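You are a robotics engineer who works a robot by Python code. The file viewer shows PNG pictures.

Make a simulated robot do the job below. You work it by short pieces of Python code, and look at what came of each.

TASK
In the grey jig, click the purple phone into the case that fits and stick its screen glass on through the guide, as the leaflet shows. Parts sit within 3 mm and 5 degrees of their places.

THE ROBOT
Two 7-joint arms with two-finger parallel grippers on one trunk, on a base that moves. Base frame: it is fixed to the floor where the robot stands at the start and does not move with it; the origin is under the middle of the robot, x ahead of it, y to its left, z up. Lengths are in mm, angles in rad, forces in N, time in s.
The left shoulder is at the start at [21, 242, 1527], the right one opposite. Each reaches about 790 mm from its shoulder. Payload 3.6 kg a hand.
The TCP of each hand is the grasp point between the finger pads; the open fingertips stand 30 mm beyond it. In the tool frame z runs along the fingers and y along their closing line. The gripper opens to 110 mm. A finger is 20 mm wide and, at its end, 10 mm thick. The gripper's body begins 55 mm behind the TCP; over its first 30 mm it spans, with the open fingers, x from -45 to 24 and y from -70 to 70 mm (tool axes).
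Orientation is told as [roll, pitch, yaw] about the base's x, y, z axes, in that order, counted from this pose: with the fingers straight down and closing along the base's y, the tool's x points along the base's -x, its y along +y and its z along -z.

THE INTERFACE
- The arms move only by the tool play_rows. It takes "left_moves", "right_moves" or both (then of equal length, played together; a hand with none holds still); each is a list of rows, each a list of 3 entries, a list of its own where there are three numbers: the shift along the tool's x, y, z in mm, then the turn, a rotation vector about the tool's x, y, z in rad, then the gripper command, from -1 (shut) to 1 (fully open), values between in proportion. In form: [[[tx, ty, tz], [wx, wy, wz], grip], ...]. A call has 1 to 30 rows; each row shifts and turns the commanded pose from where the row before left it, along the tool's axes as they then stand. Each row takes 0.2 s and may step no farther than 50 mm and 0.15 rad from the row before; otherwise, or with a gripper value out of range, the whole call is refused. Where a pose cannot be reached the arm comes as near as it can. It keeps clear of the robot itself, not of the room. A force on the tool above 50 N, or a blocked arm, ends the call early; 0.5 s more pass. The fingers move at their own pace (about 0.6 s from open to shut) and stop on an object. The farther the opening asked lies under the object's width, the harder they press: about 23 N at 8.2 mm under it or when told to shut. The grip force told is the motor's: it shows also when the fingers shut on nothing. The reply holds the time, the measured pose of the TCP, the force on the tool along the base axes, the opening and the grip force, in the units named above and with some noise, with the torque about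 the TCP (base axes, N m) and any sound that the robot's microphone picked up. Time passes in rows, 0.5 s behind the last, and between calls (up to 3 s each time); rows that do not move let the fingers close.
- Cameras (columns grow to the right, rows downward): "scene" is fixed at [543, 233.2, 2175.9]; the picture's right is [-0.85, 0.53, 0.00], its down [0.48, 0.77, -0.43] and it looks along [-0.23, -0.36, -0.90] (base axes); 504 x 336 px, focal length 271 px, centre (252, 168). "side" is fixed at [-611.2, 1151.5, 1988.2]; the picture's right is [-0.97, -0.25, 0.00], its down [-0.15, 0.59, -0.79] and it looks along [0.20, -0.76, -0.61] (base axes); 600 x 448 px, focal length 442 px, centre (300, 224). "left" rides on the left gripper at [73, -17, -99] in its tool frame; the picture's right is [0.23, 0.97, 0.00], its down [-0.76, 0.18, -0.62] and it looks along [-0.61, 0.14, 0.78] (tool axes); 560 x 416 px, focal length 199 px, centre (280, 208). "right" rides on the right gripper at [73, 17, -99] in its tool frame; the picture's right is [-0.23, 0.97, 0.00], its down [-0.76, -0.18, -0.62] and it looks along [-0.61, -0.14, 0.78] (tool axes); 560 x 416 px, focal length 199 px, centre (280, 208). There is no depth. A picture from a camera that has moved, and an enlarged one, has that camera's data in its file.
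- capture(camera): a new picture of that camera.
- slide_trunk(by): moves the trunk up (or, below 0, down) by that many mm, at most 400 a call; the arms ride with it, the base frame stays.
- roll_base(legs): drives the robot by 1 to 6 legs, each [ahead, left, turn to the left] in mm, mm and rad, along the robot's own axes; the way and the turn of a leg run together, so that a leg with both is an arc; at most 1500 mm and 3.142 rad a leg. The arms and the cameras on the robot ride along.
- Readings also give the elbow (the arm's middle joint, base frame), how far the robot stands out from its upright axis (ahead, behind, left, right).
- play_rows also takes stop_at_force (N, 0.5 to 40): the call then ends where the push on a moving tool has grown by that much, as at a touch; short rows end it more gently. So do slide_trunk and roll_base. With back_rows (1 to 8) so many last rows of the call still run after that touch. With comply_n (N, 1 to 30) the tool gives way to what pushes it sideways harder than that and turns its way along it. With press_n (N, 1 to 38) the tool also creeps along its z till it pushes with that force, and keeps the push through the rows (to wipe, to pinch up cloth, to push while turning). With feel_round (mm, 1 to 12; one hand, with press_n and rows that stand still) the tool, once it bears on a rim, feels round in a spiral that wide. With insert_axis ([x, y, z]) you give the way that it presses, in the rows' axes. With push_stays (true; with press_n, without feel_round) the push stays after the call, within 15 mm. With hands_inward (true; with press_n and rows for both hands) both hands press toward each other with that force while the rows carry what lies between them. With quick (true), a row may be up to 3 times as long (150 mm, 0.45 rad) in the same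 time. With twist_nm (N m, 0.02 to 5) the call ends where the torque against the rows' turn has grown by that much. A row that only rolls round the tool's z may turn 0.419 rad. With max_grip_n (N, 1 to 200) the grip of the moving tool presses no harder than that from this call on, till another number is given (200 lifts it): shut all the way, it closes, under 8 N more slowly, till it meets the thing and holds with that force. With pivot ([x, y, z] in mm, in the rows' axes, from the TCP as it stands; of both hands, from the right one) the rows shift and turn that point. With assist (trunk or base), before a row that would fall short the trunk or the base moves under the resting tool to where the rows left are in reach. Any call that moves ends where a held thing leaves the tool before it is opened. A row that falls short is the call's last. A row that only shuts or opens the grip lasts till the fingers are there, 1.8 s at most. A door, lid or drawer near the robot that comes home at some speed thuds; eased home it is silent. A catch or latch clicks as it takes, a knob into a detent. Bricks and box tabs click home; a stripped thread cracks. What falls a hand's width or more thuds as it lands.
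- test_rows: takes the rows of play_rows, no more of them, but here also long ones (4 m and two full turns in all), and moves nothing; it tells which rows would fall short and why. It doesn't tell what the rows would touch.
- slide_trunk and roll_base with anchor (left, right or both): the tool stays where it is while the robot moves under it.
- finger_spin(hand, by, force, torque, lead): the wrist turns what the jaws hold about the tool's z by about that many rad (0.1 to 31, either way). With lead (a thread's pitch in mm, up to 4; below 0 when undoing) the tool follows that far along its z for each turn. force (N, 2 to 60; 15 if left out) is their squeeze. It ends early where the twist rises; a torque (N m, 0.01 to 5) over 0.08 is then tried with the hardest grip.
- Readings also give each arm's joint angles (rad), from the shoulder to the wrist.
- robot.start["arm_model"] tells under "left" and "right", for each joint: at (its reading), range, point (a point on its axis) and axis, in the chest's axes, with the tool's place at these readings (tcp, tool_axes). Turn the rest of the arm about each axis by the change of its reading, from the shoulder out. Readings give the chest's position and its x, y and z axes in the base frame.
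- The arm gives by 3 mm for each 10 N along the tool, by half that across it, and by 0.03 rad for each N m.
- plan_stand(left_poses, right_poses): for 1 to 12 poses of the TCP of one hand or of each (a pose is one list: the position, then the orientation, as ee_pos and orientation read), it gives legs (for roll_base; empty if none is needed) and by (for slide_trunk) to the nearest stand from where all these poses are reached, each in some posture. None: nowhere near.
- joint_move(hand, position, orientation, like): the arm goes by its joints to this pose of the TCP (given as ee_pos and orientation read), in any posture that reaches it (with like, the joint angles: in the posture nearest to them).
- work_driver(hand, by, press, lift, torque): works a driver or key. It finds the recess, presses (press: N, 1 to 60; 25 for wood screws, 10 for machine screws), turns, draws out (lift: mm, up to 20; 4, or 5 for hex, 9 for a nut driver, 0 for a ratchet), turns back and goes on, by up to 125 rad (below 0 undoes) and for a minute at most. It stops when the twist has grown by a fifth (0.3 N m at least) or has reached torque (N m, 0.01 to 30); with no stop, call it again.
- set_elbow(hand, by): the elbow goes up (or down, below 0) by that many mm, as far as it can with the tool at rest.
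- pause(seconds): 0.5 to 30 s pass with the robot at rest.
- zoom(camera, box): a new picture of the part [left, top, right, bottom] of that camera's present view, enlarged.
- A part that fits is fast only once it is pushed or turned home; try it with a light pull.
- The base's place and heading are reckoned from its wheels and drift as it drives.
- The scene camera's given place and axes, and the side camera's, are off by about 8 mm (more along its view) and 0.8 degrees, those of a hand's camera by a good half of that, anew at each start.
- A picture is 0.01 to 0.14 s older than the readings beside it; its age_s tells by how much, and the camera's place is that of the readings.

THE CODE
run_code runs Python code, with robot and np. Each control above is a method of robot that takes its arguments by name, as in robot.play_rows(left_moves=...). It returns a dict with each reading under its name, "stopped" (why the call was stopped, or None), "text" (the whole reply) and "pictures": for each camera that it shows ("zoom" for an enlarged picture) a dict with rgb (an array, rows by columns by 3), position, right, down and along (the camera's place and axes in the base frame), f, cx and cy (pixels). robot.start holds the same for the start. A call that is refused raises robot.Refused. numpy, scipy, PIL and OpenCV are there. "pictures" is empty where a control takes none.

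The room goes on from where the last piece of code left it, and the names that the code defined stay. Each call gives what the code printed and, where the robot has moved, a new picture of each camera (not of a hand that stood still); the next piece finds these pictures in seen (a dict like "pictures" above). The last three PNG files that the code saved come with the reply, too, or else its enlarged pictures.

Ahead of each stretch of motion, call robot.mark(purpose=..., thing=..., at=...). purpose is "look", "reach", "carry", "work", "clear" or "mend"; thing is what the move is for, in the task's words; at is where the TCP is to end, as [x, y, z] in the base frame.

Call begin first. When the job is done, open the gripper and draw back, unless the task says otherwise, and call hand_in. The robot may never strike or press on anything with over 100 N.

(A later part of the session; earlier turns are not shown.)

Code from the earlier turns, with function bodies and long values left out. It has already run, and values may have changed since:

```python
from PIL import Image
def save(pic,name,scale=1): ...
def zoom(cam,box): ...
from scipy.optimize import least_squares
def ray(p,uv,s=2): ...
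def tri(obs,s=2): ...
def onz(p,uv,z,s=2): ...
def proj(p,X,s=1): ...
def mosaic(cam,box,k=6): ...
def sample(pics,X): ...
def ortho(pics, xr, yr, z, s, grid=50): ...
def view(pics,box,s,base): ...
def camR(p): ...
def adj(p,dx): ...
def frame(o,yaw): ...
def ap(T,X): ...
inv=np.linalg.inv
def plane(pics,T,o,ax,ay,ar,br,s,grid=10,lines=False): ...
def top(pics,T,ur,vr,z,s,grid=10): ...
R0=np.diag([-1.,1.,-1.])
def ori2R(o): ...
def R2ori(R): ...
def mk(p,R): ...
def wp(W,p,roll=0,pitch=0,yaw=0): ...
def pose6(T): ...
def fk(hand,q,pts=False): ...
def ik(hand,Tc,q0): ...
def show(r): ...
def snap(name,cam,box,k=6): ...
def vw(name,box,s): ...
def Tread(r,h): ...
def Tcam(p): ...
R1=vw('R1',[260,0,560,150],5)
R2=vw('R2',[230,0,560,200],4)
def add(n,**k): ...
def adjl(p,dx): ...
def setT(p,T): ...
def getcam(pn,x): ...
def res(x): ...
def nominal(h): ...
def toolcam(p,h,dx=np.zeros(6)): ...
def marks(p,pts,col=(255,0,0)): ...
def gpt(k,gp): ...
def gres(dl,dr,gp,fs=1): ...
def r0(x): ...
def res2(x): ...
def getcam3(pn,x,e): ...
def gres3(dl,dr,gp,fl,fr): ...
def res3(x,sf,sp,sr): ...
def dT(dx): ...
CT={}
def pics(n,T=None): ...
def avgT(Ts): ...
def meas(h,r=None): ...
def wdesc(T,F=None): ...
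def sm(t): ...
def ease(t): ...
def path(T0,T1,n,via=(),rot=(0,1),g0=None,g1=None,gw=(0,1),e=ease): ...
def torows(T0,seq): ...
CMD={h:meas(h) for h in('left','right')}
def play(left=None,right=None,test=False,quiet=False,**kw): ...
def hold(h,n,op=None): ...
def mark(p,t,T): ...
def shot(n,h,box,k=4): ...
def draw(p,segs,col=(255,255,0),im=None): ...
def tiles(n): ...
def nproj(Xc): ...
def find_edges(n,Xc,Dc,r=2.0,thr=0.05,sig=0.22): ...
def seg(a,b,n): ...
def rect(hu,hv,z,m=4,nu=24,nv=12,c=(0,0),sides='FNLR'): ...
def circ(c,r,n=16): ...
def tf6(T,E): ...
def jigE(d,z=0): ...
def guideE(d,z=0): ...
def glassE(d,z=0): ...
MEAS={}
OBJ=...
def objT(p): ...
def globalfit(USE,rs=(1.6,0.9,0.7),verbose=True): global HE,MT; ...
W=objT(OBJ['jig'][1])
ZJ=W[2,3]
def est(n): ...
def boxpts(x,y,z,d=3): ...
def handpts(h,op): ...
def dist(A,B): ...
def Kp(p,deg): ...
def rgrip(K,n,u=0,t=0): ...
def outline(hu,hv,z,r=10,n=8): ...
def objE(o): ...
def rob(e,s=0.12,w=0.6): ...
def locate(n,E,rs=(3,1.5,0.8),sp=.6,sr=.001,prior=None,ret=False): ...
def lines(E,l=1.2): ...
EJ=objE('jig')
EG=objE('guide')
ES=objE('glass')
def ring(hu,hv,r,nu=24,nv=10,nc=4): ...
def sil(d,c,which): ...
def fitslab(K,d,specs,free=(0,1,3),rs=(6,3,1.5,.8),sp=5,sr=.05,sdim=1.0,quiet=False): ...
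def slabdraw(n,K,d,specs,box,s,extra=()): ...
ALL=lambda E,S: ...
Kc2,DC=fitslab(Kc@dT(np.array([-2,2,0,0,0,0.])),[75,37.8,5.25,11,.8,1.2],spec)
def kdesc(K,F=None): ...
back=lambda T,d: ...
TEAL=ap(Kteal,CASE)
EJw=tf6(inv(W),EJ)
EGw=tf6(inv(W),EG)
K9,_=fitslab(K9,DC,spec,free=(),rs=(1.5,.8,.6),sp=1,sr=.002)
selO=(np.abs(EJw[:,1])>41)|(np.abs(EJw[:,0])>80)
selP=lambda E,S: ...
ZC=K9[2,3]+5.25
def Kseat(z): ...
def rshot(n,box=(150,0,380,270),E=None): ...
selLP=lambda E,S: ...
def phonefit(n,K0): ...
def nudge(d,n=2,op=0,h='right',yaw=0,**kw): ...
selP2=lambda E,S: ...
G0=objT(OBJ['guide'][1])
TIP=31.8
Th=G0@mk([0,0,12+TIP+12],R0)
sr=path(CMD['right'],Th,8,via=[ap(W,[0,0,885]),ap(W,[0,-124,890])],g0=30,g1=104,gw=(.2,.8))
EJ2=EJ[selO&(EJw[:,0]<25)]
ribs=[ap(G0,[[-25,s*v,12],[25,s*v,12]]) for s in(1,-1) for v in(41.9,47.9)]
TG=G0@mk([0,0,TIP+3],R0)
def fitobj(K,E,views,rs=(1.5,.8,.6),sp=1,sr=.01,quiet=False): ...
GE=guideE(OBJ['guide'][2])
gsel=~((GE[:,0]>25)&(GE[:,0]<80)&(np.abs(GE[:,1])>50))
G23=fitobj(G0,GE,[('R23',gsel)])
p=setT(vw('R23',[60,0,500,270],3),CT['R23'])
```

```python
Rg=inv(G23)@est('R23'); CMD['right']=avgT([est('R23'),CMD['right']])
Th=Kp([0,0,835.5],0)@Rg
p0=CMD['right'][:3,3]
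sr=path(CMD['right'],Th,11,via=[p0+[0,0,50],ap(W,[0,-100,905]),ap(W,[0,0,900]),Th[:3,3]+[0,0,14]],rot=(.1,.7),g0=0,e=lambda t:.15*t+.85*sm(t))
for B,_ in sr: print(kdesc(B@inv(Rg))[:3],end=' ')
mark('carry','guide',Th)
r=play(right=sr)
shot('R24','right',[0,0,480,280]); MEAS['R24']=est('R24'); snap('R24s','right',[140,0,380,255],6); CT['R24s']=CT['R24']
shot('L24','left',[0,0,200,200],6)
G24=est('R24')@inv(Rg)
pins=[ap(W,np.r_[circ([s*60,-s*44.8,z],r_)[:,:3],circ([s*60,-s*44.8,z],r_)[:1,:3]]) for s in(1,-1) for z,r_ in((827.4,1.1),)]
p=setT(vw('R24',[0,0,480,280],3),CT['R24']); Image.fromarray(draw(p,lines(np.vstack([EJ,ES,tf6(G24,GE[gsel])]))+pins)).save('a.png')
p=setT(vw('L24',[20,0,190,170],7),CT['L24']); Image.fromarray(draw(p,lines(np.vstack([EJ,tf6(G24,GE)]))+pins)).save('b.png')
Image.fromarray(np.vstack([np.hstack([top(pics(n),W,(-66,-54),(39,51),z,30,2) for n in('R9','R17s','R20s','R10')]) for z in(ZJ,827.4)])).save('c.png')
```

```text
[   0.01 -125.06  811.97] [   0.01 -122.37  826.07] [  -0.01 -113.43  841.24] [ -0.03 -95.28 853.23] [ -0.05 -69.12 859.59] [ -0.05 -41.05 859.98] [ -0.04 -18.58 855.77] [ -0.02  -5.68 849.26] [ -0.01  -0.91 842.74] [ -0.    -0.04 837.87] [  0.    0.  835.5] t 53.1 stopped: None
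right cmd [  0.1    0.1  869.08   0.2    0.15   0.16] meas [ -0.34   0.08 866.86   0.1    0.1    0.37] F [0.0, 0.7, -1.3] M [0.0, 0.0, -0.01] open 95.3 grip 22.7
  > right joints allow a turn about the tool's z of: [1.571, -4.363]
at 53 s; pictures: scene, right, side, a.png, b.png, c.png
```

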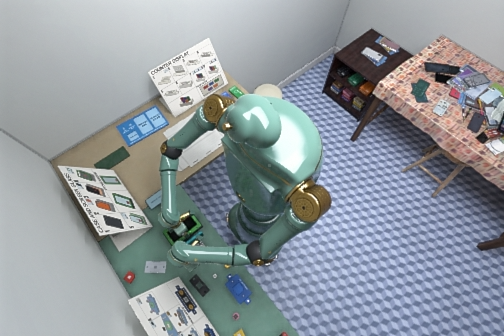

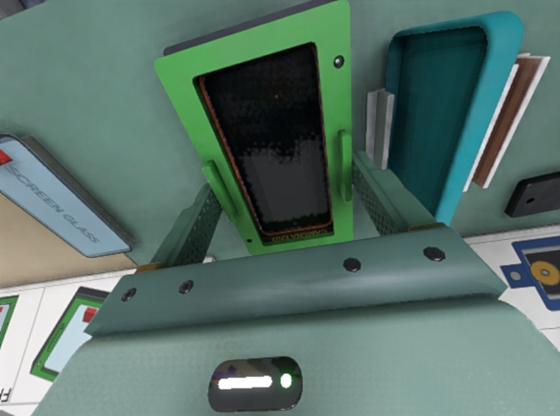

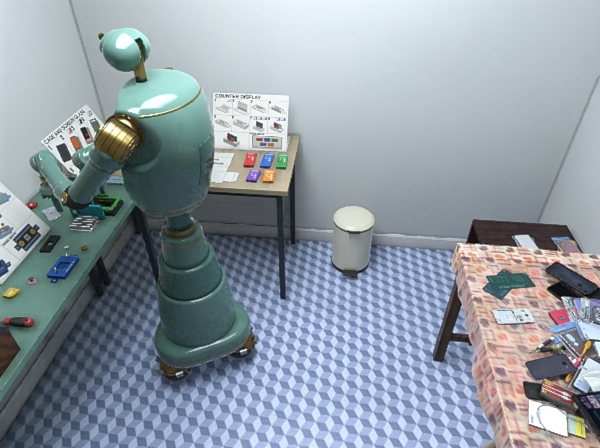

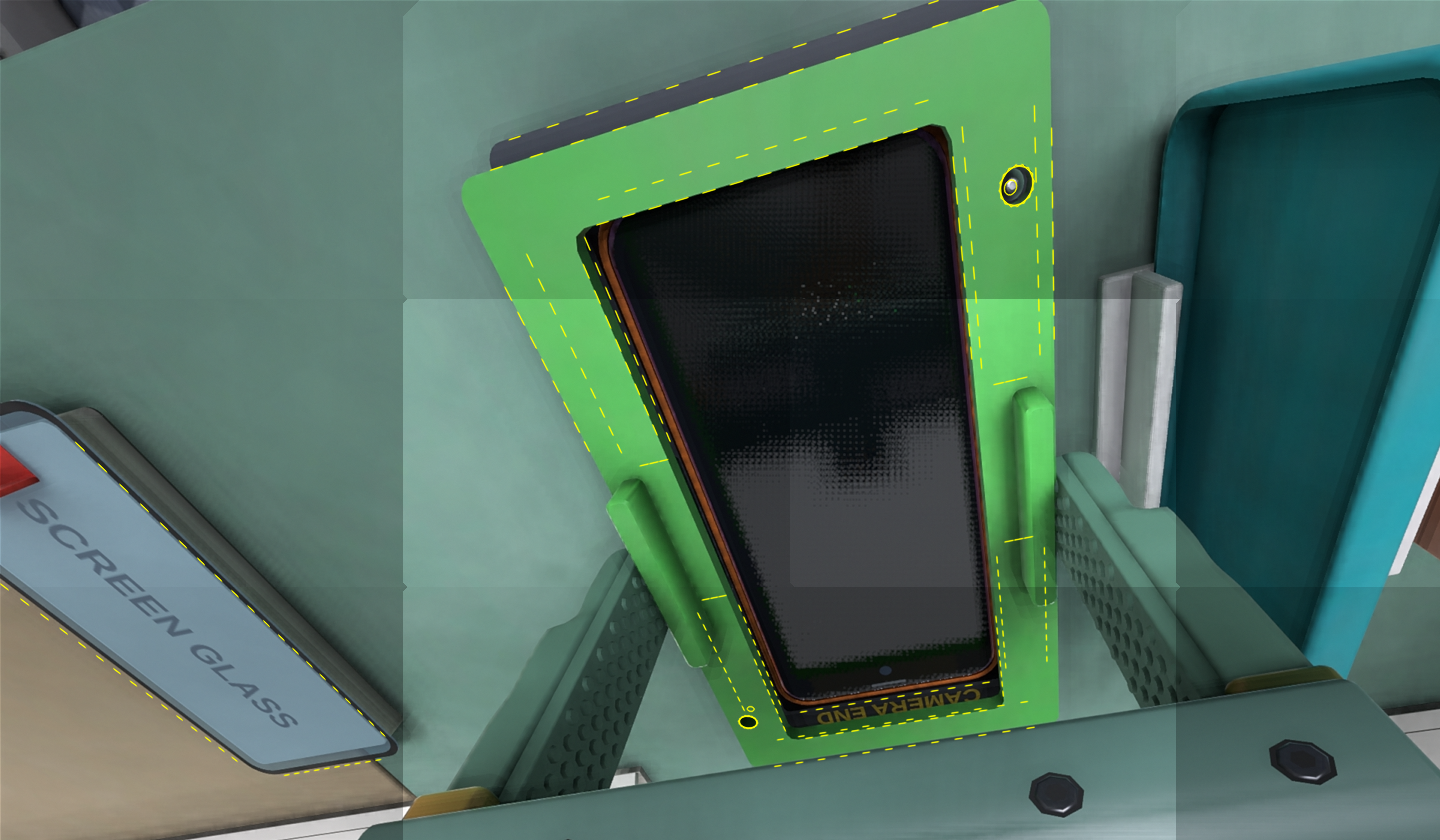

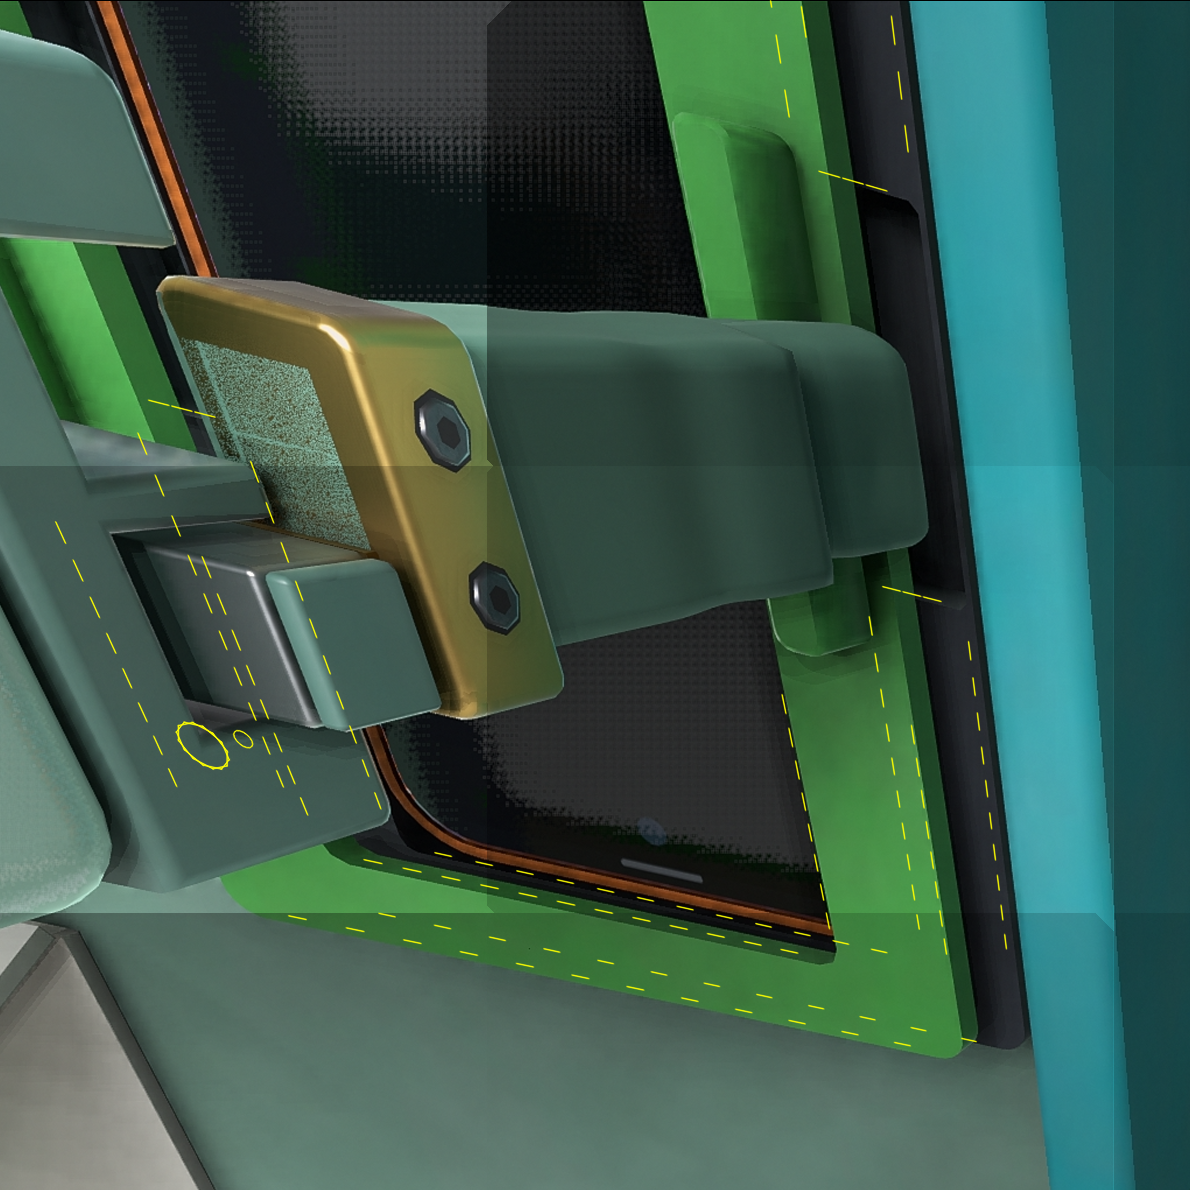

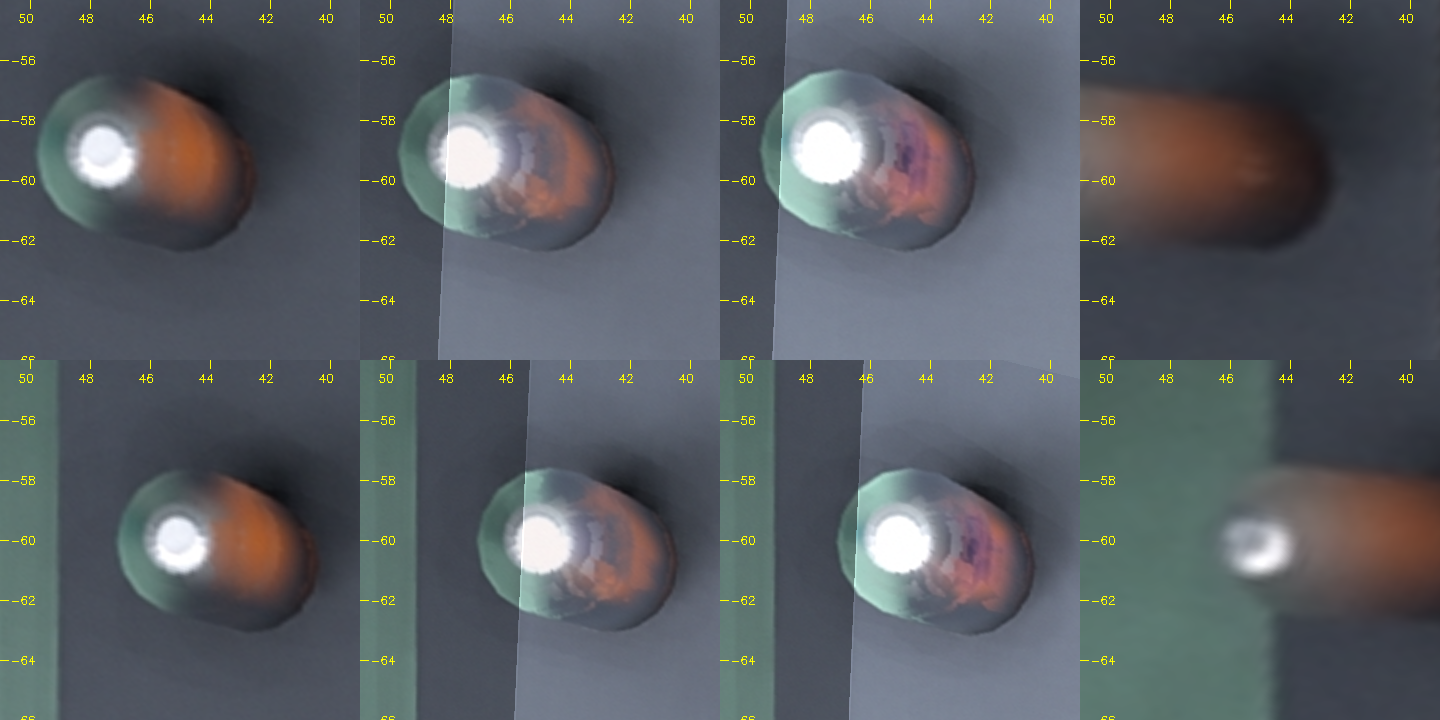

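```python
Kc21,_=fitslab(K9@mk([0,-.3,0],np.eye(3)),DC,[('R21s','out',lambda E,S:(E[:,0]<-15)|((S=='F')&(E[:,1]<8)))],free=(),rs=(1,.6),sp=.5,sr=.002); print('case',kdesc(Kc21))
Ecase=tf6(Kc21,np.vstack([seg([-62,-DC[1]+.15,5],[62,-DC[1]+.15,5],20),seg([DC[0]-.2,-25,5.1],[DC[0]-.2,25,5.1],8)]))
Epin=tf6(W,circ([-60,45.05,827.4],1.1,10))
E24=np.vstack([EJ[EJw[:,0]<-85],ES,Ecase,Epin])
locate('R24',E24,rs=(2.5,1.5,.8,.6),sp=1.2,sr=.001,prior=MEAS['R24']@dT(np.array([-.3,0,-.8,0,0,0]))); CT['R24s']=CT['R24']
CT['L24']=CT['L16'].copy()
EL2=np.vstack([EJ[(EJw[:,1]>50)&(np.abs(EJw[:,0])<80)],tf6(W,np.vstack([seg([-21.88,48,ZJ],[-21.88,50.5,ZJ],3),seg([21.88,48,ZJ],[21.88,50.5,ZJ],3)]))])
locate('L24',EL2,rs=(.7,.5),sp=.4,sr=.0005)
gl=(GE[:,1]>33)&(GE[:,0]>25)|(GE[:,0]>70)&(GE[:,1]>-15)
G24=fitobj(est('R24')@inv(Rg),GE,[('R24s',gsel&(GE[:,0]<80))],sp=.3,sr=.003); print('guide',kdesc(G24),'TCP in guide',wdesc(est('R24'),G24))
G24b=fitobj(G24,GE,[('R24s',gsel&(GE[:,0]<80)),('L24',gl)],sp=.3,sr=.003); print('guide',kdesc(G24b))
for s in(1,-1): print('hole',ap(inv(W)@G24,[s*59.92,-s*44.93,-4]))
p=setT(vw('R24',[0,0,400,280],3.5),CT['R24']); Image.fromarray(draw(p,lines(E24))).save('a.png')
Image.fromarray(top(pics('R24s'),W,(-66,-54),(39,51),827.4,40,2)).save('b.png')
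```

```text
shift [-0.13  0.   -0.18] [ 0.    0.02 -0.13] dims [74.64 37.73  5.25 11.1   0.8   1.2 ] sd [0.02 0.05 0.07] [0.11 0.06 0.06] [] [(43, 43)]
case [ -0.43  -0.03 812.12  -0.02  -0.02  -0.23]
R24 shift [ 0.02  0.2  -0.17] mrad [1.11 0.92 0.54] n 89 inl 82 TCP [ -0.06   0.28 867.83   0.03   0.15   0.34]
L24 shift [ 0.05 -0.1   0.09] mrad [ 0.   -0.03  0.09] n 19 inl 19 TCP [ 39.59 177.05 954.01  -0.4    0.37   0.02]
shift [-0.    0.02  0.01] [ 0.   -0.02  0.  ] sd [0.02 0.03 0.05] [0.09 0.04 0.02] [(116, 106)]
guide [ -0.16   0.1  834.26  -0.17  -0.03   0.18] TCP in guide [ 0.11  0.08 33.57  0.2   0.18  0.16]
shift [-0.01 -0.02  0.01] [ 0.06 -0.   -0.  ] sd [0.02 0.03 0.05] [0.09 0.04 0.02] [(116, 107), (33, 17)]
guide [ -0.16   0.08 834.27  -0.11  -0.03   0.18]
hole [ 59.91 -44.65 830.42]
hole [-60.22  44.83 830.1 ]
at 53 s; pictures: a.png, b.png
```

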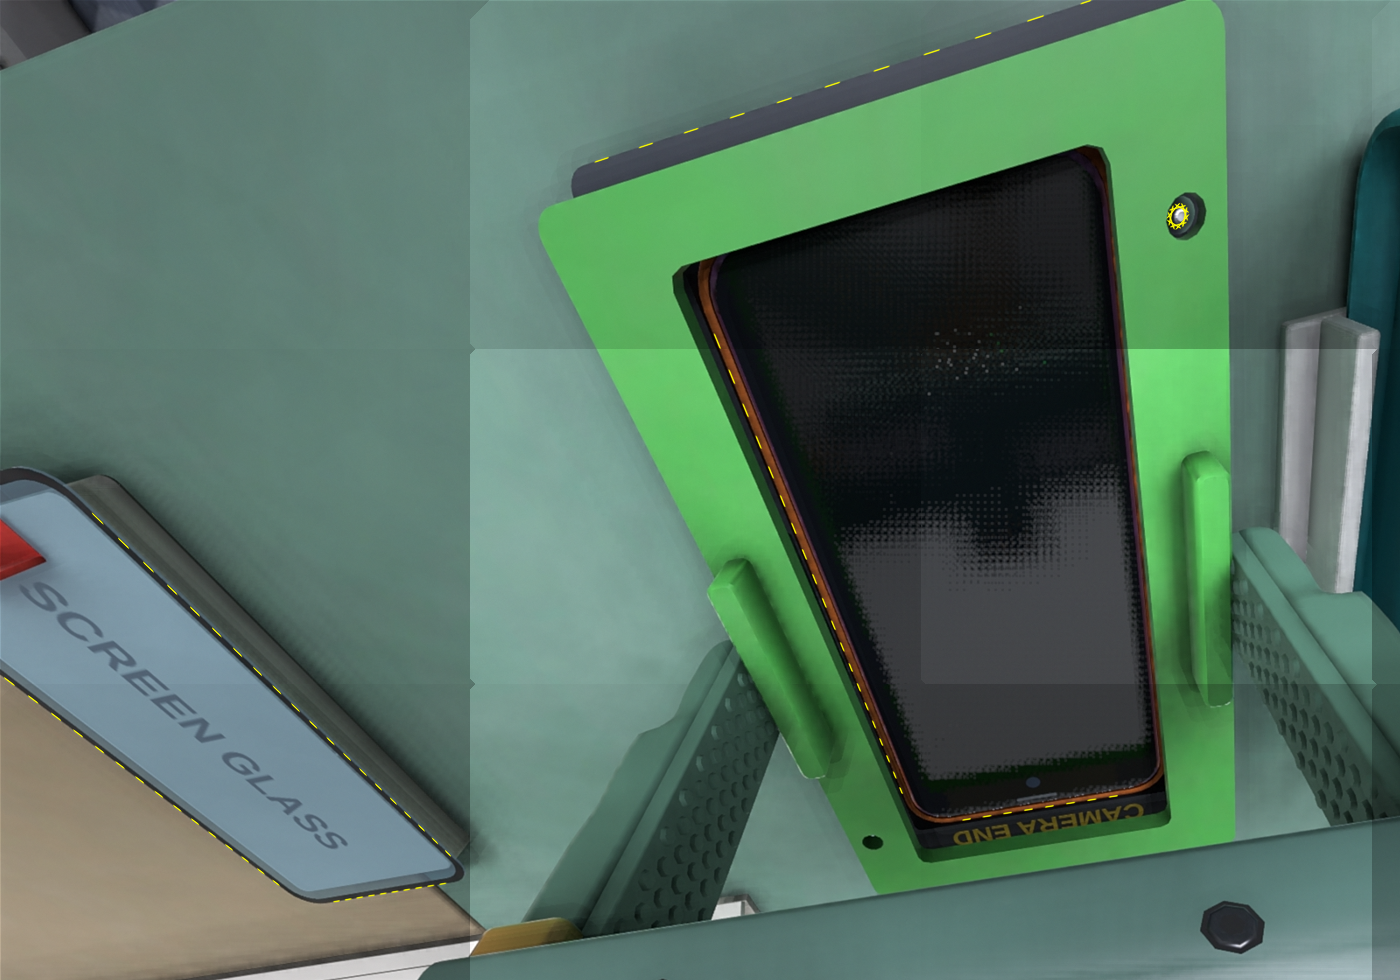

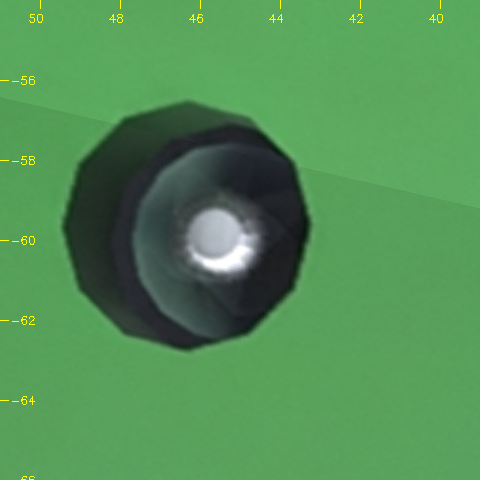

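```python
mark('carry','guide',Kp([0,0,821.2],0)@Rg)
r=nudge([0.1,.2,-15],8,yaw=-.12,stop_at_force=8)
shot('R25','right',[0,0,480,280]); MEAS['R25']=est('R25')
E25=np.vstack([EJ[EJw[:,0]<-85],ES,Epin])
locate('R25',E25,rs=(2.5,1.5,.8,.6),sp=1.2,sr=.001)
G25=fitobj(est('R25')@inv(Rg),GE,[('R25',gsel&(GE[:,0]<80))],sp=.5,sr=.005); print('guide',kdesc(G25),'TCP in guide',wdesc(est('R25'),G25))
Image.fromarray(vw('R25',[130,0,400,270],4)['rgb']).save('a.png')
shot('L25','left',[20,0,200,200],6); Image.fromarray(vw('L25',[20,0,190,170],6)['rgb']).save('b.png')
```

```text
t 55.6 stopped: stopped in row 8 (right hand): the force on the tool changed by as much as was asked; the commanded pose now lies on the row's line, as far along as the tool got
right cmd [  0.2    0.3  854.08   0.2    0.15   0.04] meas [ -0.05  -0.18 854.58   0.13   0.08   0.39] F [-0.2, -0.7, 1.7] M [0.1, 0.08, 0.01] open 95.3 grip 22.9
  > right joints allow a turn about the tool's z of: [1.745, -4.363]
  > stopped in row 8 (right hand): the force on the tool changed by as much as was asked; the commanded pose now lies on the row's line, as far along as the tool got
R25 shift [-0.32  0.6   0.18] mrad [-0.65  0.82  0.36] n 41 inl 36 TCP [  0.27   0.42 854.39   0.17   0.12   0.37]
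shift [-0.01 -0.01 -0.03] [ 0.06  0.04 -0.  ] sd [0.02 0.03 0.05] [0.11 0.04 0.02] [(113, 106)]
guide [  0.18   0.29 820.79   0.03   0.     0.2 ] TCP in guide [ 0.08  0.15 33.61  0.14  0.12  0.16]
at 56 s; pictures: scene, right, side, a.png, b.png
```

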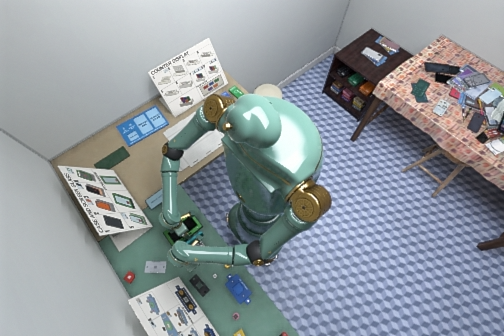

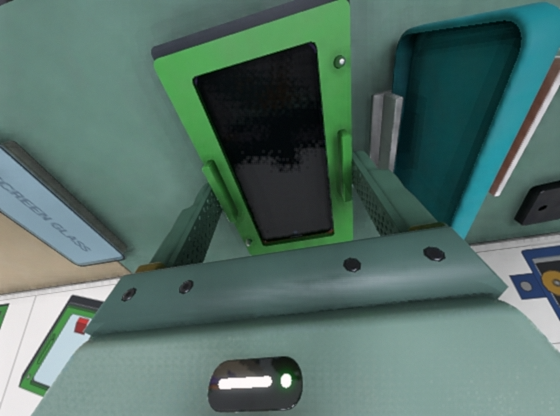

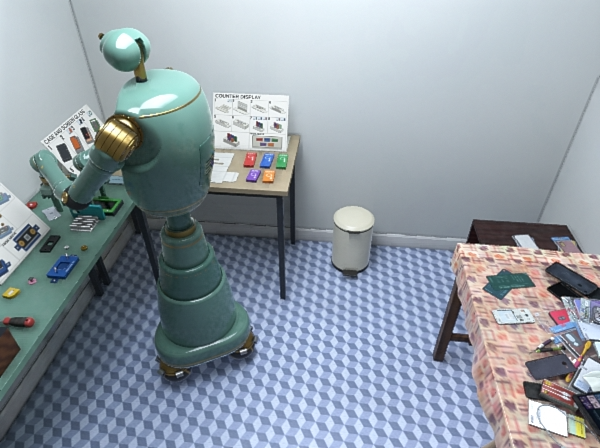

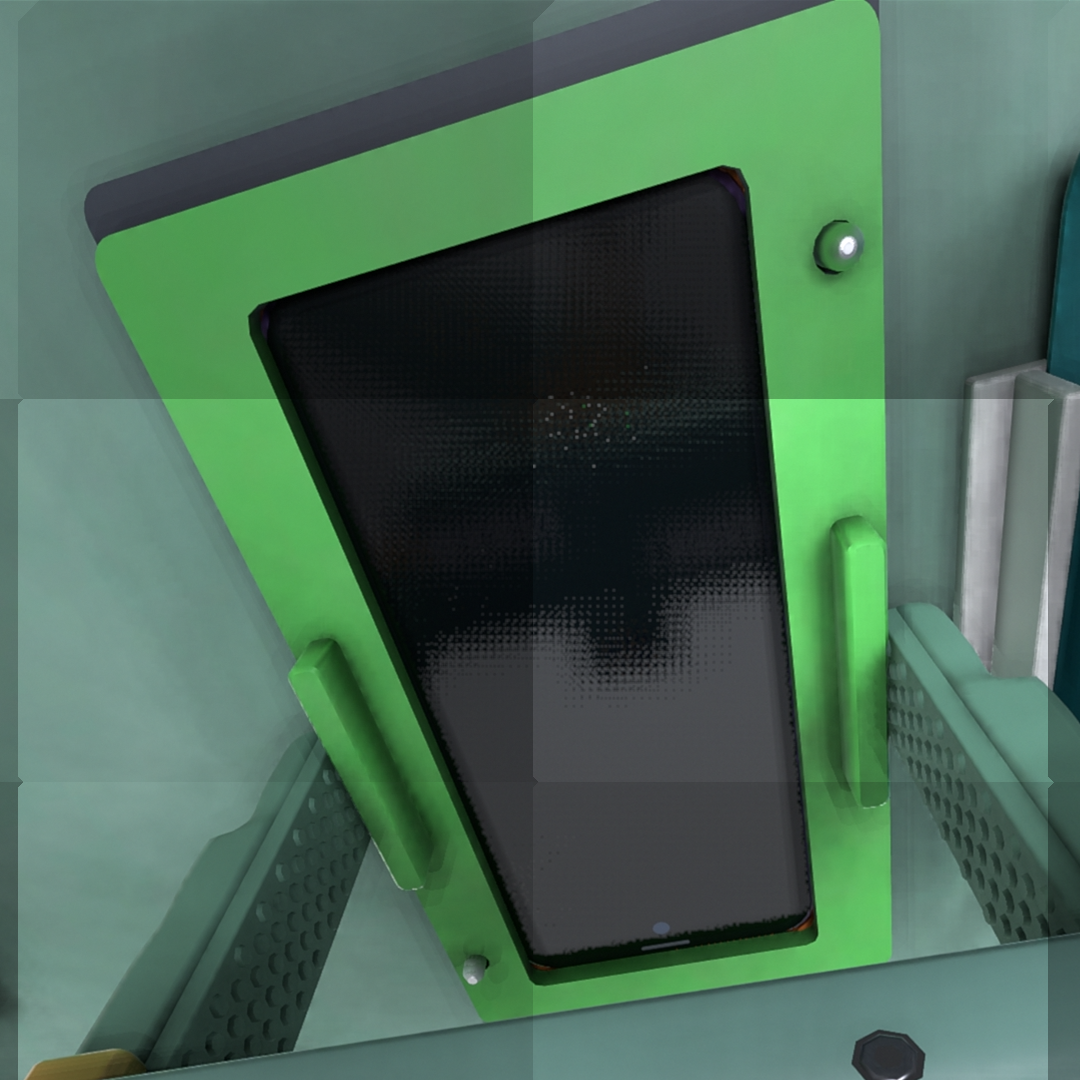

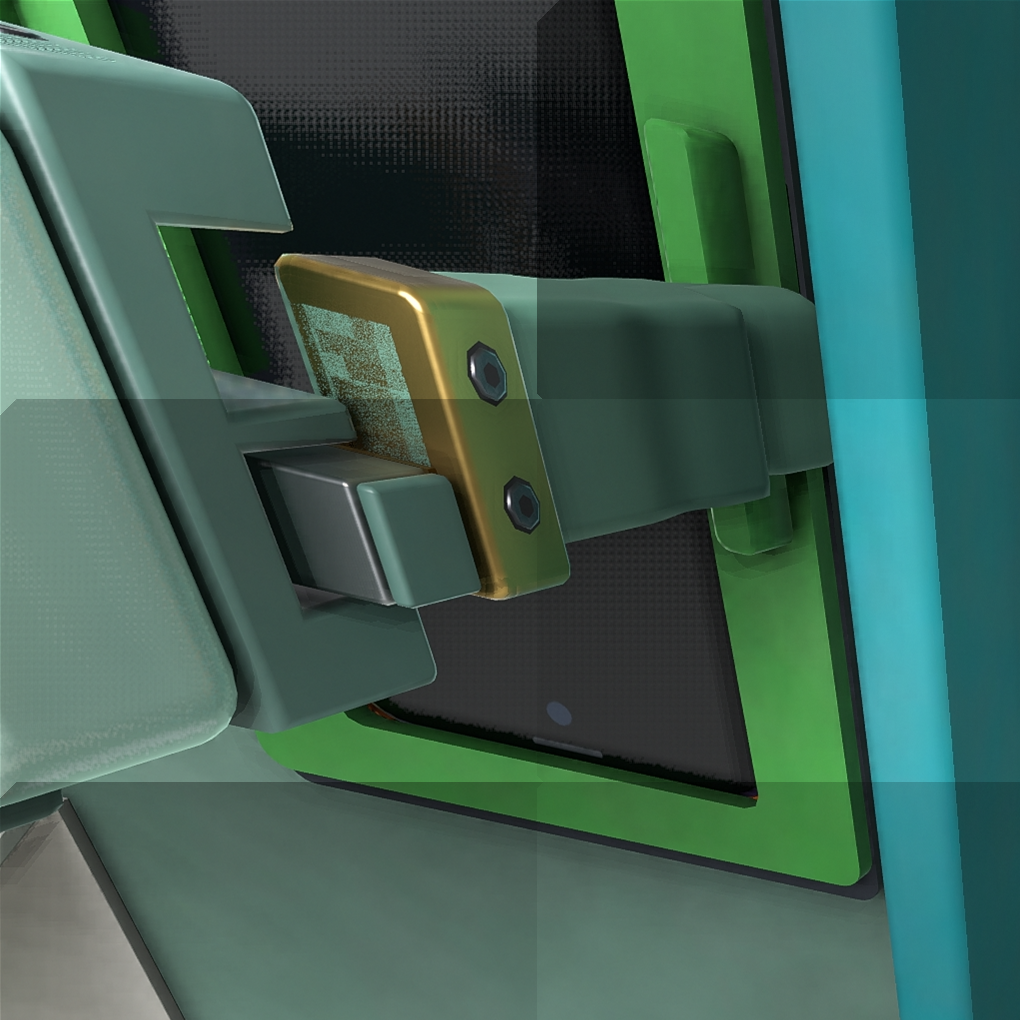

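```python
S0=objT(OBJ['glass'][1]); print(kdesc(S0))
# tab corners from the views so far
print('tab top',[ap(inv(S0),tri([(setT(R2,CT['R2']),a_),(setT(R1,CT['R1']),b_),(setT(vw('R22',[60,0,500,270],3),CT['R22']),c_)],1)[0]) for a_,b_,c_ in(((218,354),(115,367),(53,449)),((310,328),(185,350),(157,426)))])
CMD['right']=est('R25')
Th=S0@mk([-52.5,0,20+TIP+6],ori2R([0,0,np.pi/2]))
p0=CMD['right'][:3,3]
mark('clear','guide',mk(p0+[0,0,25],np.eye(3)))
sr=[(CMD['right'],105)]+path(CMD['right'],Th,17,via=[p0+[0,0,65],ap(W,[-10,-40,910]),ap(W,[-52,-226,905])],rot=(.1,1),g0=105,g1=18,gw=(.3,.7),e=lambda t:.6*t+.4*sm(t))
Gp=ap(G25,np.vstack([boxpts((-25,25),(s*42,s*48),(0,12),2) for s in(1,-1)])); HLw=ap(est('L16'),handpts('left',30))
for B,ob in sr:
    HR=ap(B,handpts('right',ob)); print(wdesc(B),round(ob),'ribs',dist(HR,Gp).round(),'teal',dist(HR,TEAL).round(),'left',dist(HR,HLw).round())
play(right=sr,test=True)
```

```text
[  -0.1  -226.62  811.2     0.      0.     -0.02]
tab top [array([-52.26, -11.9 ,  19.64]), array([-51.88,  11.67,  19.48])]
[  0.27   0.42 854.39   0.17   0.12   0.37] 105 ribs 4.0 teal 14.0 left 51.0
[  0.17   0.02 863.94   0.17   0.12   0.37] 105 ribs 5.0 teal 15.0 left 47.0
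[ -0.24  -1.61 873.63   0.17   0.12   0.37] 105 ribs 11.0 teal 16.0 left 45.0
[ -1.11  -5.22 882.69   0.17   0.11   4.23] 105 ribs 20.0 teal 20.0 left 45.0
[ -2.64 -11.57 890.55   0.16   0.1   10.04] 105 ribs 28.0 teal 28.0 left 48.0
[ -4.97 -21.36 896.83   0.16   0.08  16.29] 105 ribs 34.0 teal 40.0 left 54.0
[ -8.19 -35.02 901.35   0.15   0.07  22.88] 93 ribs 44.0 teal 60.0 left 65.0
[-12.31 -52.63 904.08   0.14   0.05  29.7 ] 81 ribs 48.0 teal 85.0 left 83.0
[-17.24 -73.83 905.13   0.13   0.04  36.68] 68 ribs 43.0 teal 110.0 left 107.0
[-22.79 -97.77 904.63   0.11   0.03  43.7 ] 55 ribs 48.0 teal 128.0 left 136.0
[ -28.65 -123.19  902.79    0.1     0.02   50.68] 42 ribs 66.0 teal 149.0 left 168.0
[ -34.48 -148.51  899.8     0.08    0.01   57.51] 30 ribs 91.0 teal 173.0 left 198.0
[ -39.9  -172.08  895.83    0.07    0.     64.1 ] 18 ribs 115.0 teal 198.0 left 227.0
[ -44.57 -192.36  891.08    0.05    0.     70.34] 18 ribs 136.0 teal 222.0 left 253.0
[ -48.23 -208.2   885.75    0.04   -0.     76.15] 18 ribs 153.0 teal 242.0 left 272.0
[ -50.74 -219.    880.08    0.02   -0.     81.42] 18 ribs 163.0 teal 258.0 left 283.0
[ -52.14 -224.87  874.38    0.01   -0.     86.07] 18 ribs 164.0 teal 266.0 left 286.0
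[ -52.6  -226.6   869.      0.      0.     89.98] 18 ribs 161.0 teal 268.0 left 285.0
right_moves max step 26.2 0.123
every row is in reach
at 56 s; pictures: scene, side
```

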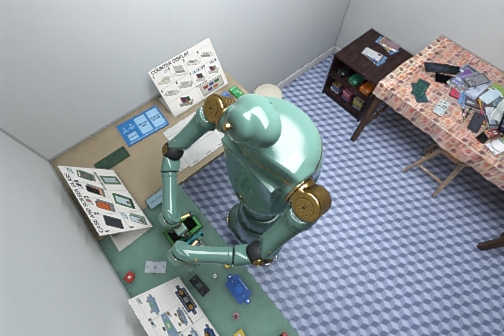

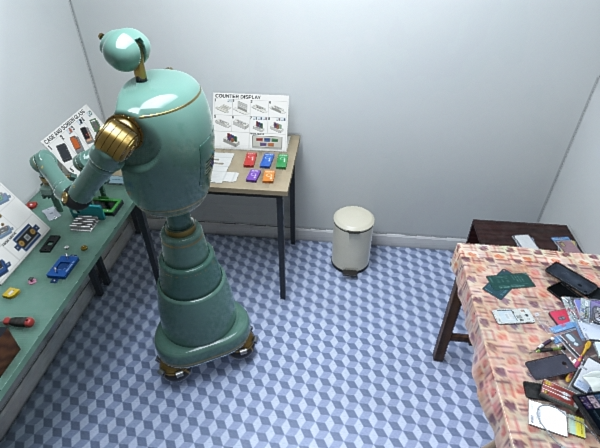

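```python
mark('clear','guide',sr[0][0]); r=play(right=sr[:1],quiet=True)
mark('reach','screen glass',Th); r=play(right=sr[1:])
shot('R26','right',[0,0,560,300]); MEAS['R26']=est('R26')
p=setT(vw('R26',[0,40,440,300],3),CT['R26'])
tab=[ap(S0,[[-52.1,-11.8,0],[-52.1,-11.8,19.6],[-52.1,11.8,19.6],[-52.1,11.8,0]])]
Image.fromarray(draw(p,lines(np.vstack([EJ[selO],ES,tf6(G25,GE)]))+tab)).save('a.png')
```

```text
t 56.2 stopped: None
right cmd [  0.27   0.42 854.39   0.17   0.12   0.37] meas [  0.04  -1.21 854.79   0.16   0.03   0.41] F [-0.8, 0.2, 0.6] M [0.0, -0.01, 0.02] open 105.1 grip 0.0
  > right joints allow a turn about the tool's z of: [1.745, -4.363]
t 60.0 stopped: None
right cmd [ -52.6  -226.6   869.      0.      0.     89.98] meas [ -52.38 -229.04  868.92   -0.2     0.05   89.89] F [-0.2, 0.0, -0.2] M [-0.01, -0.02, 0.01] open 18.2 grip 0.0
  > right joints allow a turn about the tool's z of: [3.491, -2.443]
at 60 s; pictures: scene, right, side, a.png
```

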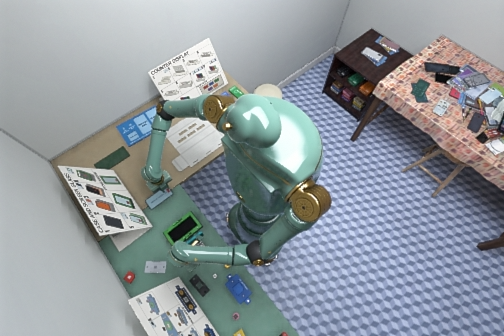

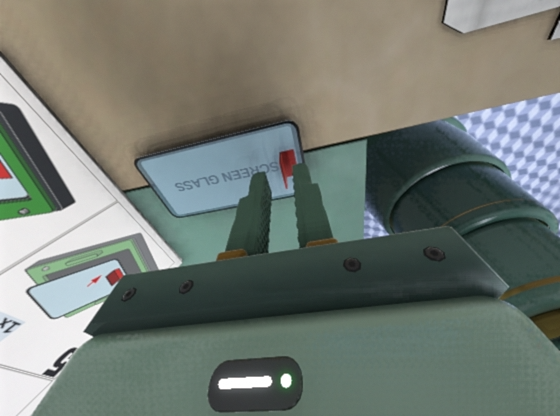

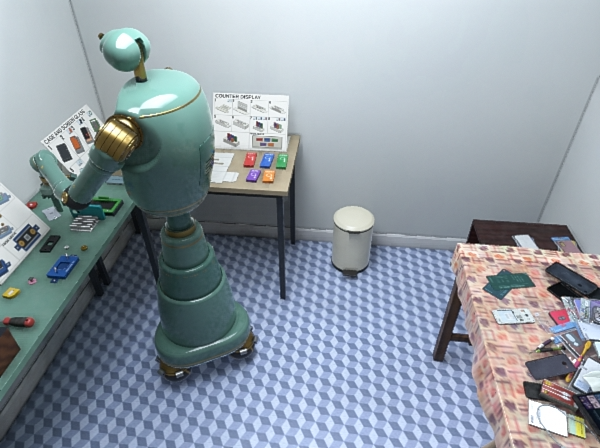

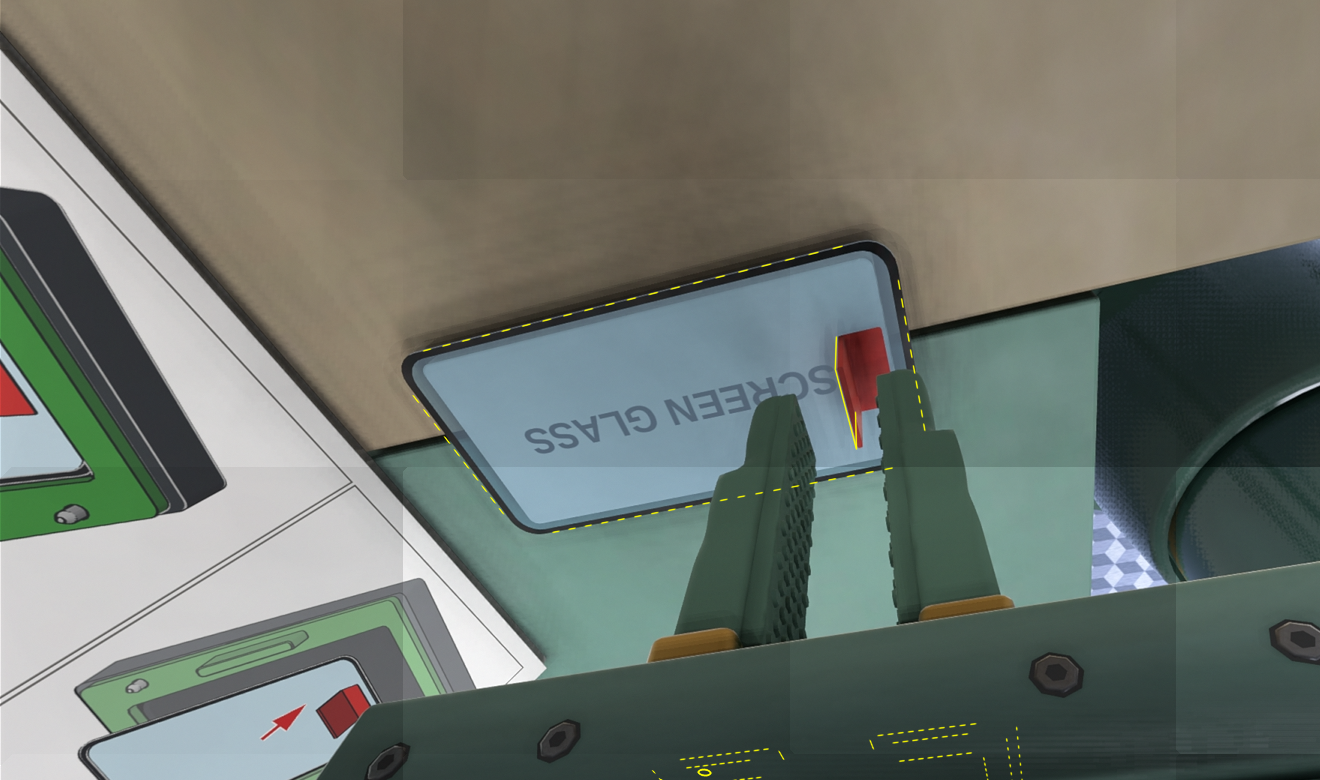

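```python
SE=glassE(OBJ['glass'][2]); ssel=~((SE[:,1]>30)&(SE[:,0]<-10))&~((SE[:,0]<-70)&(SE[:,1]>-3))
locate('R26',tf6(S0,SE[ssel]),rs=(1.5,.8,.6),sp=1.2,sr=.001)
Image.fromarray(np.hstack([top(pics('R26'),S0,(-72,-40),(-20,20),z,16,2) for z in(0.3,19.6)])).save('a.png')
CMD['right']=avgT([est('R26'),MEAS['R26']])
TG=S0@mk([-52.75,0,TIP+4.0],ori2R([0,0,np.pi/2]))
mark('reach','screen glass',TG)
r=play(right=path(CMD['right'],TG,4,via=[TG[:3,3]+[0,0,12]],g0=18,g1=12)+[(TG,0)])
shot('R27','right',[60,60,380,270],6); MEAS['R27']=est('R27')
ssel2=~((SE[:,1]>30)&(SE[:,0]<-10))&~((SE[:,0]<-70)&(SE[:,1]>-12))
S27=fitobj(S0,SE,[('R27',ssel2)],rs=(2,1,.6),sp=1,sr=.005); print('glass',kdesc(S27),'TCP in glass',wdesc(est('R27'),S27))
p=setT(vw('R27',[80,90,360,260],5),CT['R27']); Image.fromarray(draw(p,lines(tf6(S27,SE[ssel2])))).save('b.png')
```

```text
R26 shift [ 0.27 -0.43 -0.4 ] mrad [ 0.09 -0.   -0.27] n 44 inl 44 TCP [ -51.96 -229.3   869.31   -0.2     0.05   89.91]
t 62.0 stopped: None
right cmd [ -52.85 -226.6   847.      0.      0.     89.98] meas [ -53.97 -225.48  847.24   -0.06    0.04   89.99] F [0.2, 1.6, -0.4] M [-0.03, 0.02, -0.03] open 0.6 grip 23.0
  > right joints allow a turn about the tool's z of: [3.665, -2.269]
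shift [-0.94  0.36 -0.58] [0.06 0.05 0.02] sd [0.09 0.09 0.22] [0.14 0.17 0.06] [(44, 44)]
glass [  -1.04 -226.26  810.62    0.06    0.05   -0.  ] TCP in glass [-52.96   0.81  36.57  -0.11   0.1   89.99]
at 62 s; pictures: scene, right, side, a.png, b.png
```

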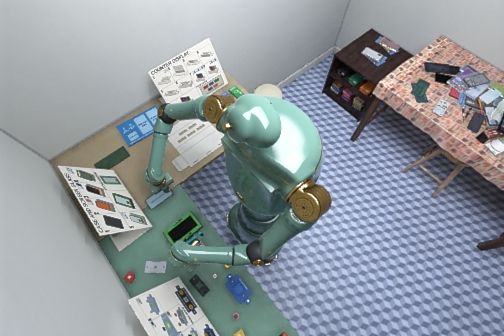

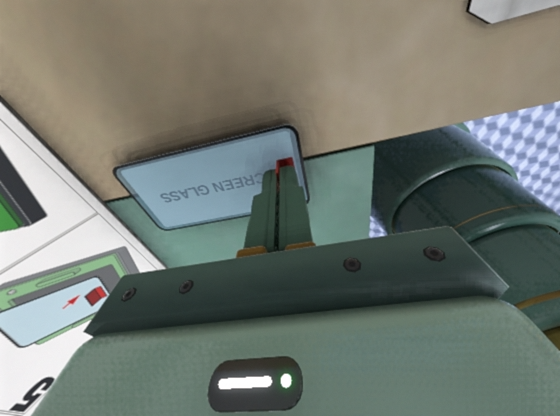

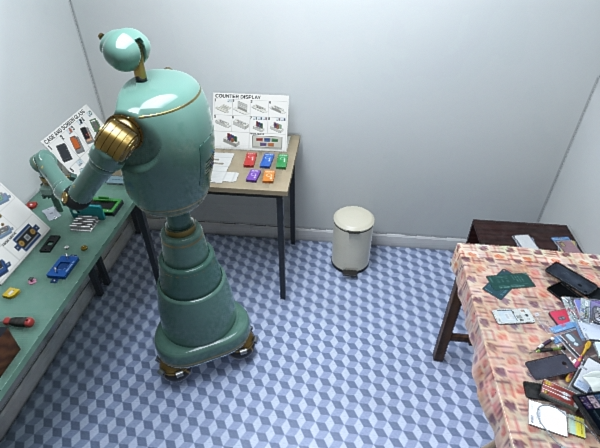

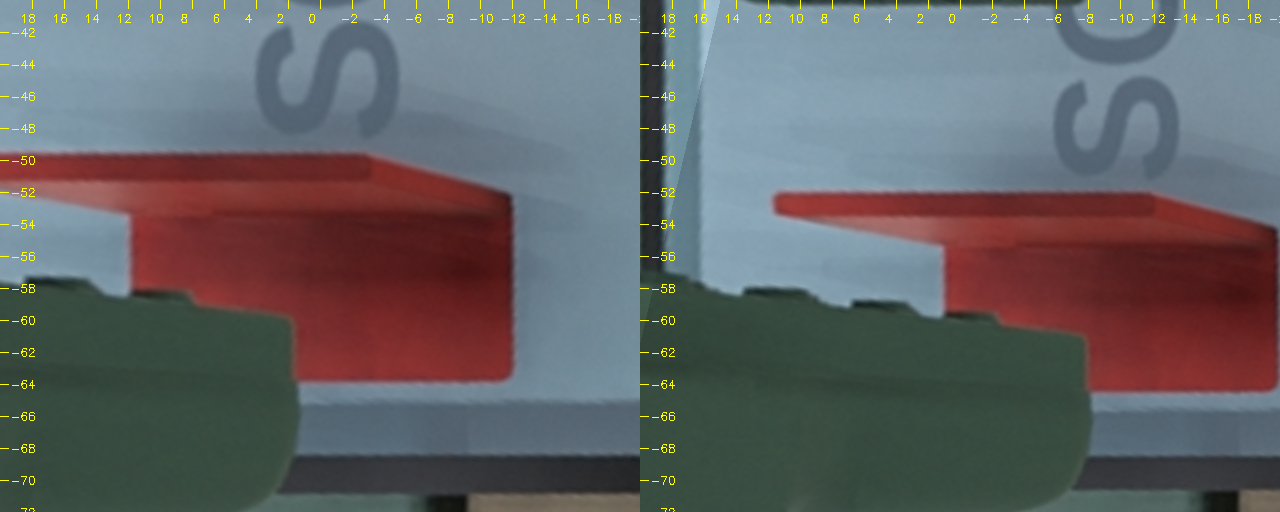

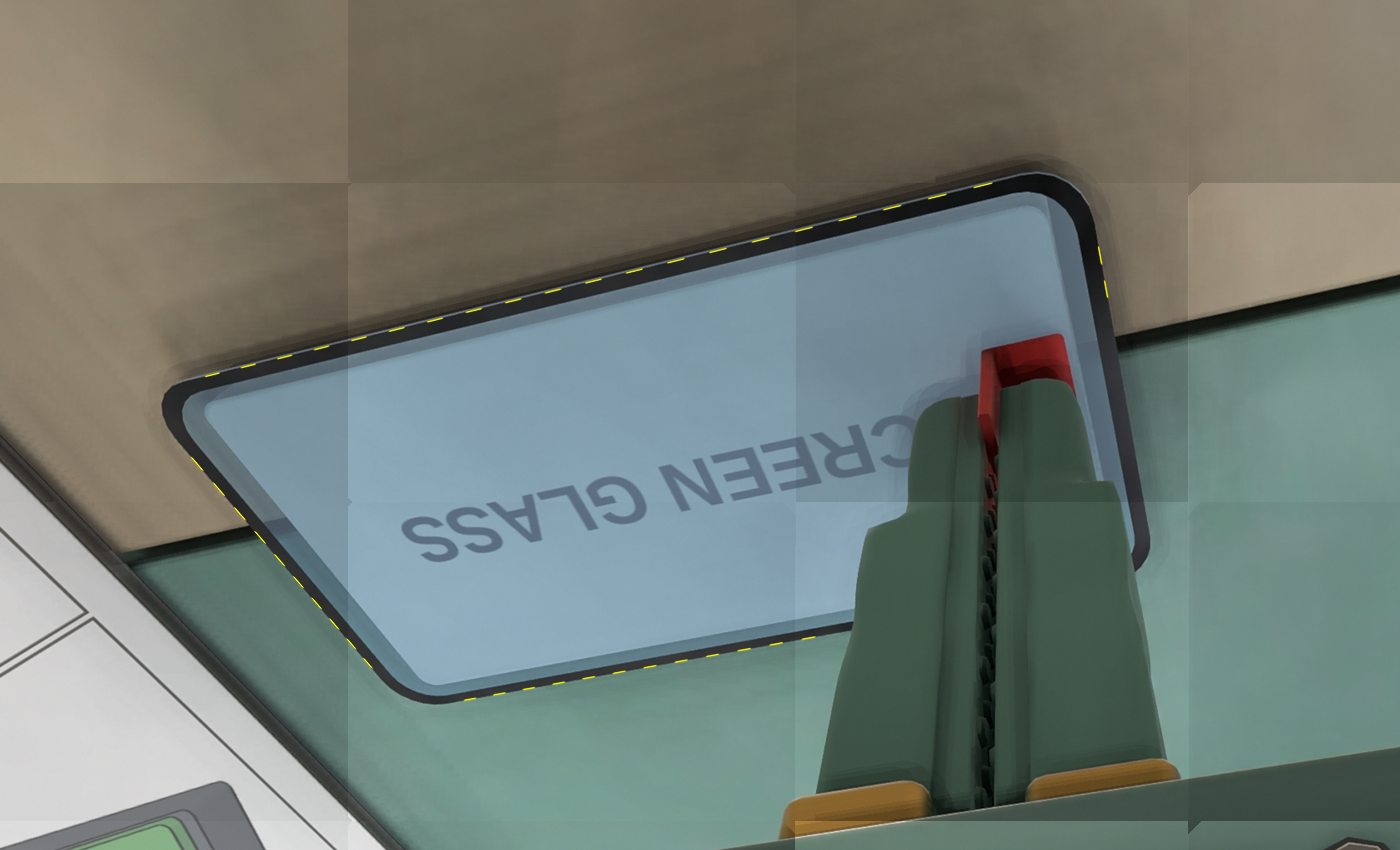

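```python
Rs=inv(S27)@est('R27'); CMD['right']=avgT([est('R27'),CMD['right']])
Th=G25@mk([0,0,6.5],np.eye(3))@Rs
p0=CMD['right'][:3,3]
sr=path(CMD['right'],Th,15,via=[p0+[0,0,50],ap(W,[-53,-200,905]),ap(W,[-53,0,905]),ap(W,[-53,0,895]),Th[:3,3]+[0,0,14]],rot=(.1,.7),g0=0,e=lambda t:.15*t+.85*sm(t))
GL=boxpts((-70.8,70.8),(-33.9,33.9),(-1,0),2)
for B,_ in sr: print(kdesc(B@inv(Rs))[:3],dist(ap(B@inv(Rs),GL),Gp).round(),end='; ')
mark('carry','screen glass',Th)
r=play(right=sr)
shot('R28','right',[40,40,400,290],6); MEAS['R28']=est('R28'); shot('L28','left',[0,0,200,200],6)
S28=est('R28')@inv(Rs)
p=setT(vw('R28',[40,40,400,290],4),CT['R28']); im=draw(p,lines(tf6(S28,SE[ssel2])),(255,0,255)); Image.fromarray(draw(p,lines(np.vstack([EJ[selO],tf6(G25,GE)])),im=im)).save('a.png')
p=setT(vw('L28',[0,0,190,170],6),CT['L24']); im=draw(p,lines(tf6(S28,SE)),(255,0,255)); Image.fromarray(draw(p,lines(np.vstack([EJ[selO],tf6(G25,GE)])),im=im)).save('b.png')
```

```text
[  -0.5  -226.61  816.45] 145.0; [  -0.48 -224.76  826.64] 143.0; [  -0.44 -217.81  838.17] 136.0; [  -0.37 -201.32  848.61] 121.0; [  -0.28 -172.8   856.38] 94.0; [  -0.19 -134.23  860.8 ] 59.0; [ -0.11 -92.06 861.85] 30.0; [ -0.05 -54.26 859.93] 26.0; [  0.01 -26.54 855.68] 22.0; [  0.07 -10.22 849.94] 16.0; [  0.11  -2.79 843.6 ] 11.0; [  0.15  -0.33 837.57] 8.0; [  0.17   0.21 832.57] 8.0; [  0.18   0.28 829.06] 8.0; [  0.18   0.29 827.29] 8.0; t 65.3 stopped: None
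right cmd [-52.78   0.9  863.86  -0.11   0.07  90.19] meas [-53.74   2.83 864.37  -0.03   0.05  90.07] F [0.3, -0.6, 0.2] M [-0.01, 0.01, -0.01] open 0.6 grip 23.1
  > right joints allow a turn about the tool's z of: [3.142, -2.967]
at 65 s; pictures: scene, right, side, a.png, b.png
```

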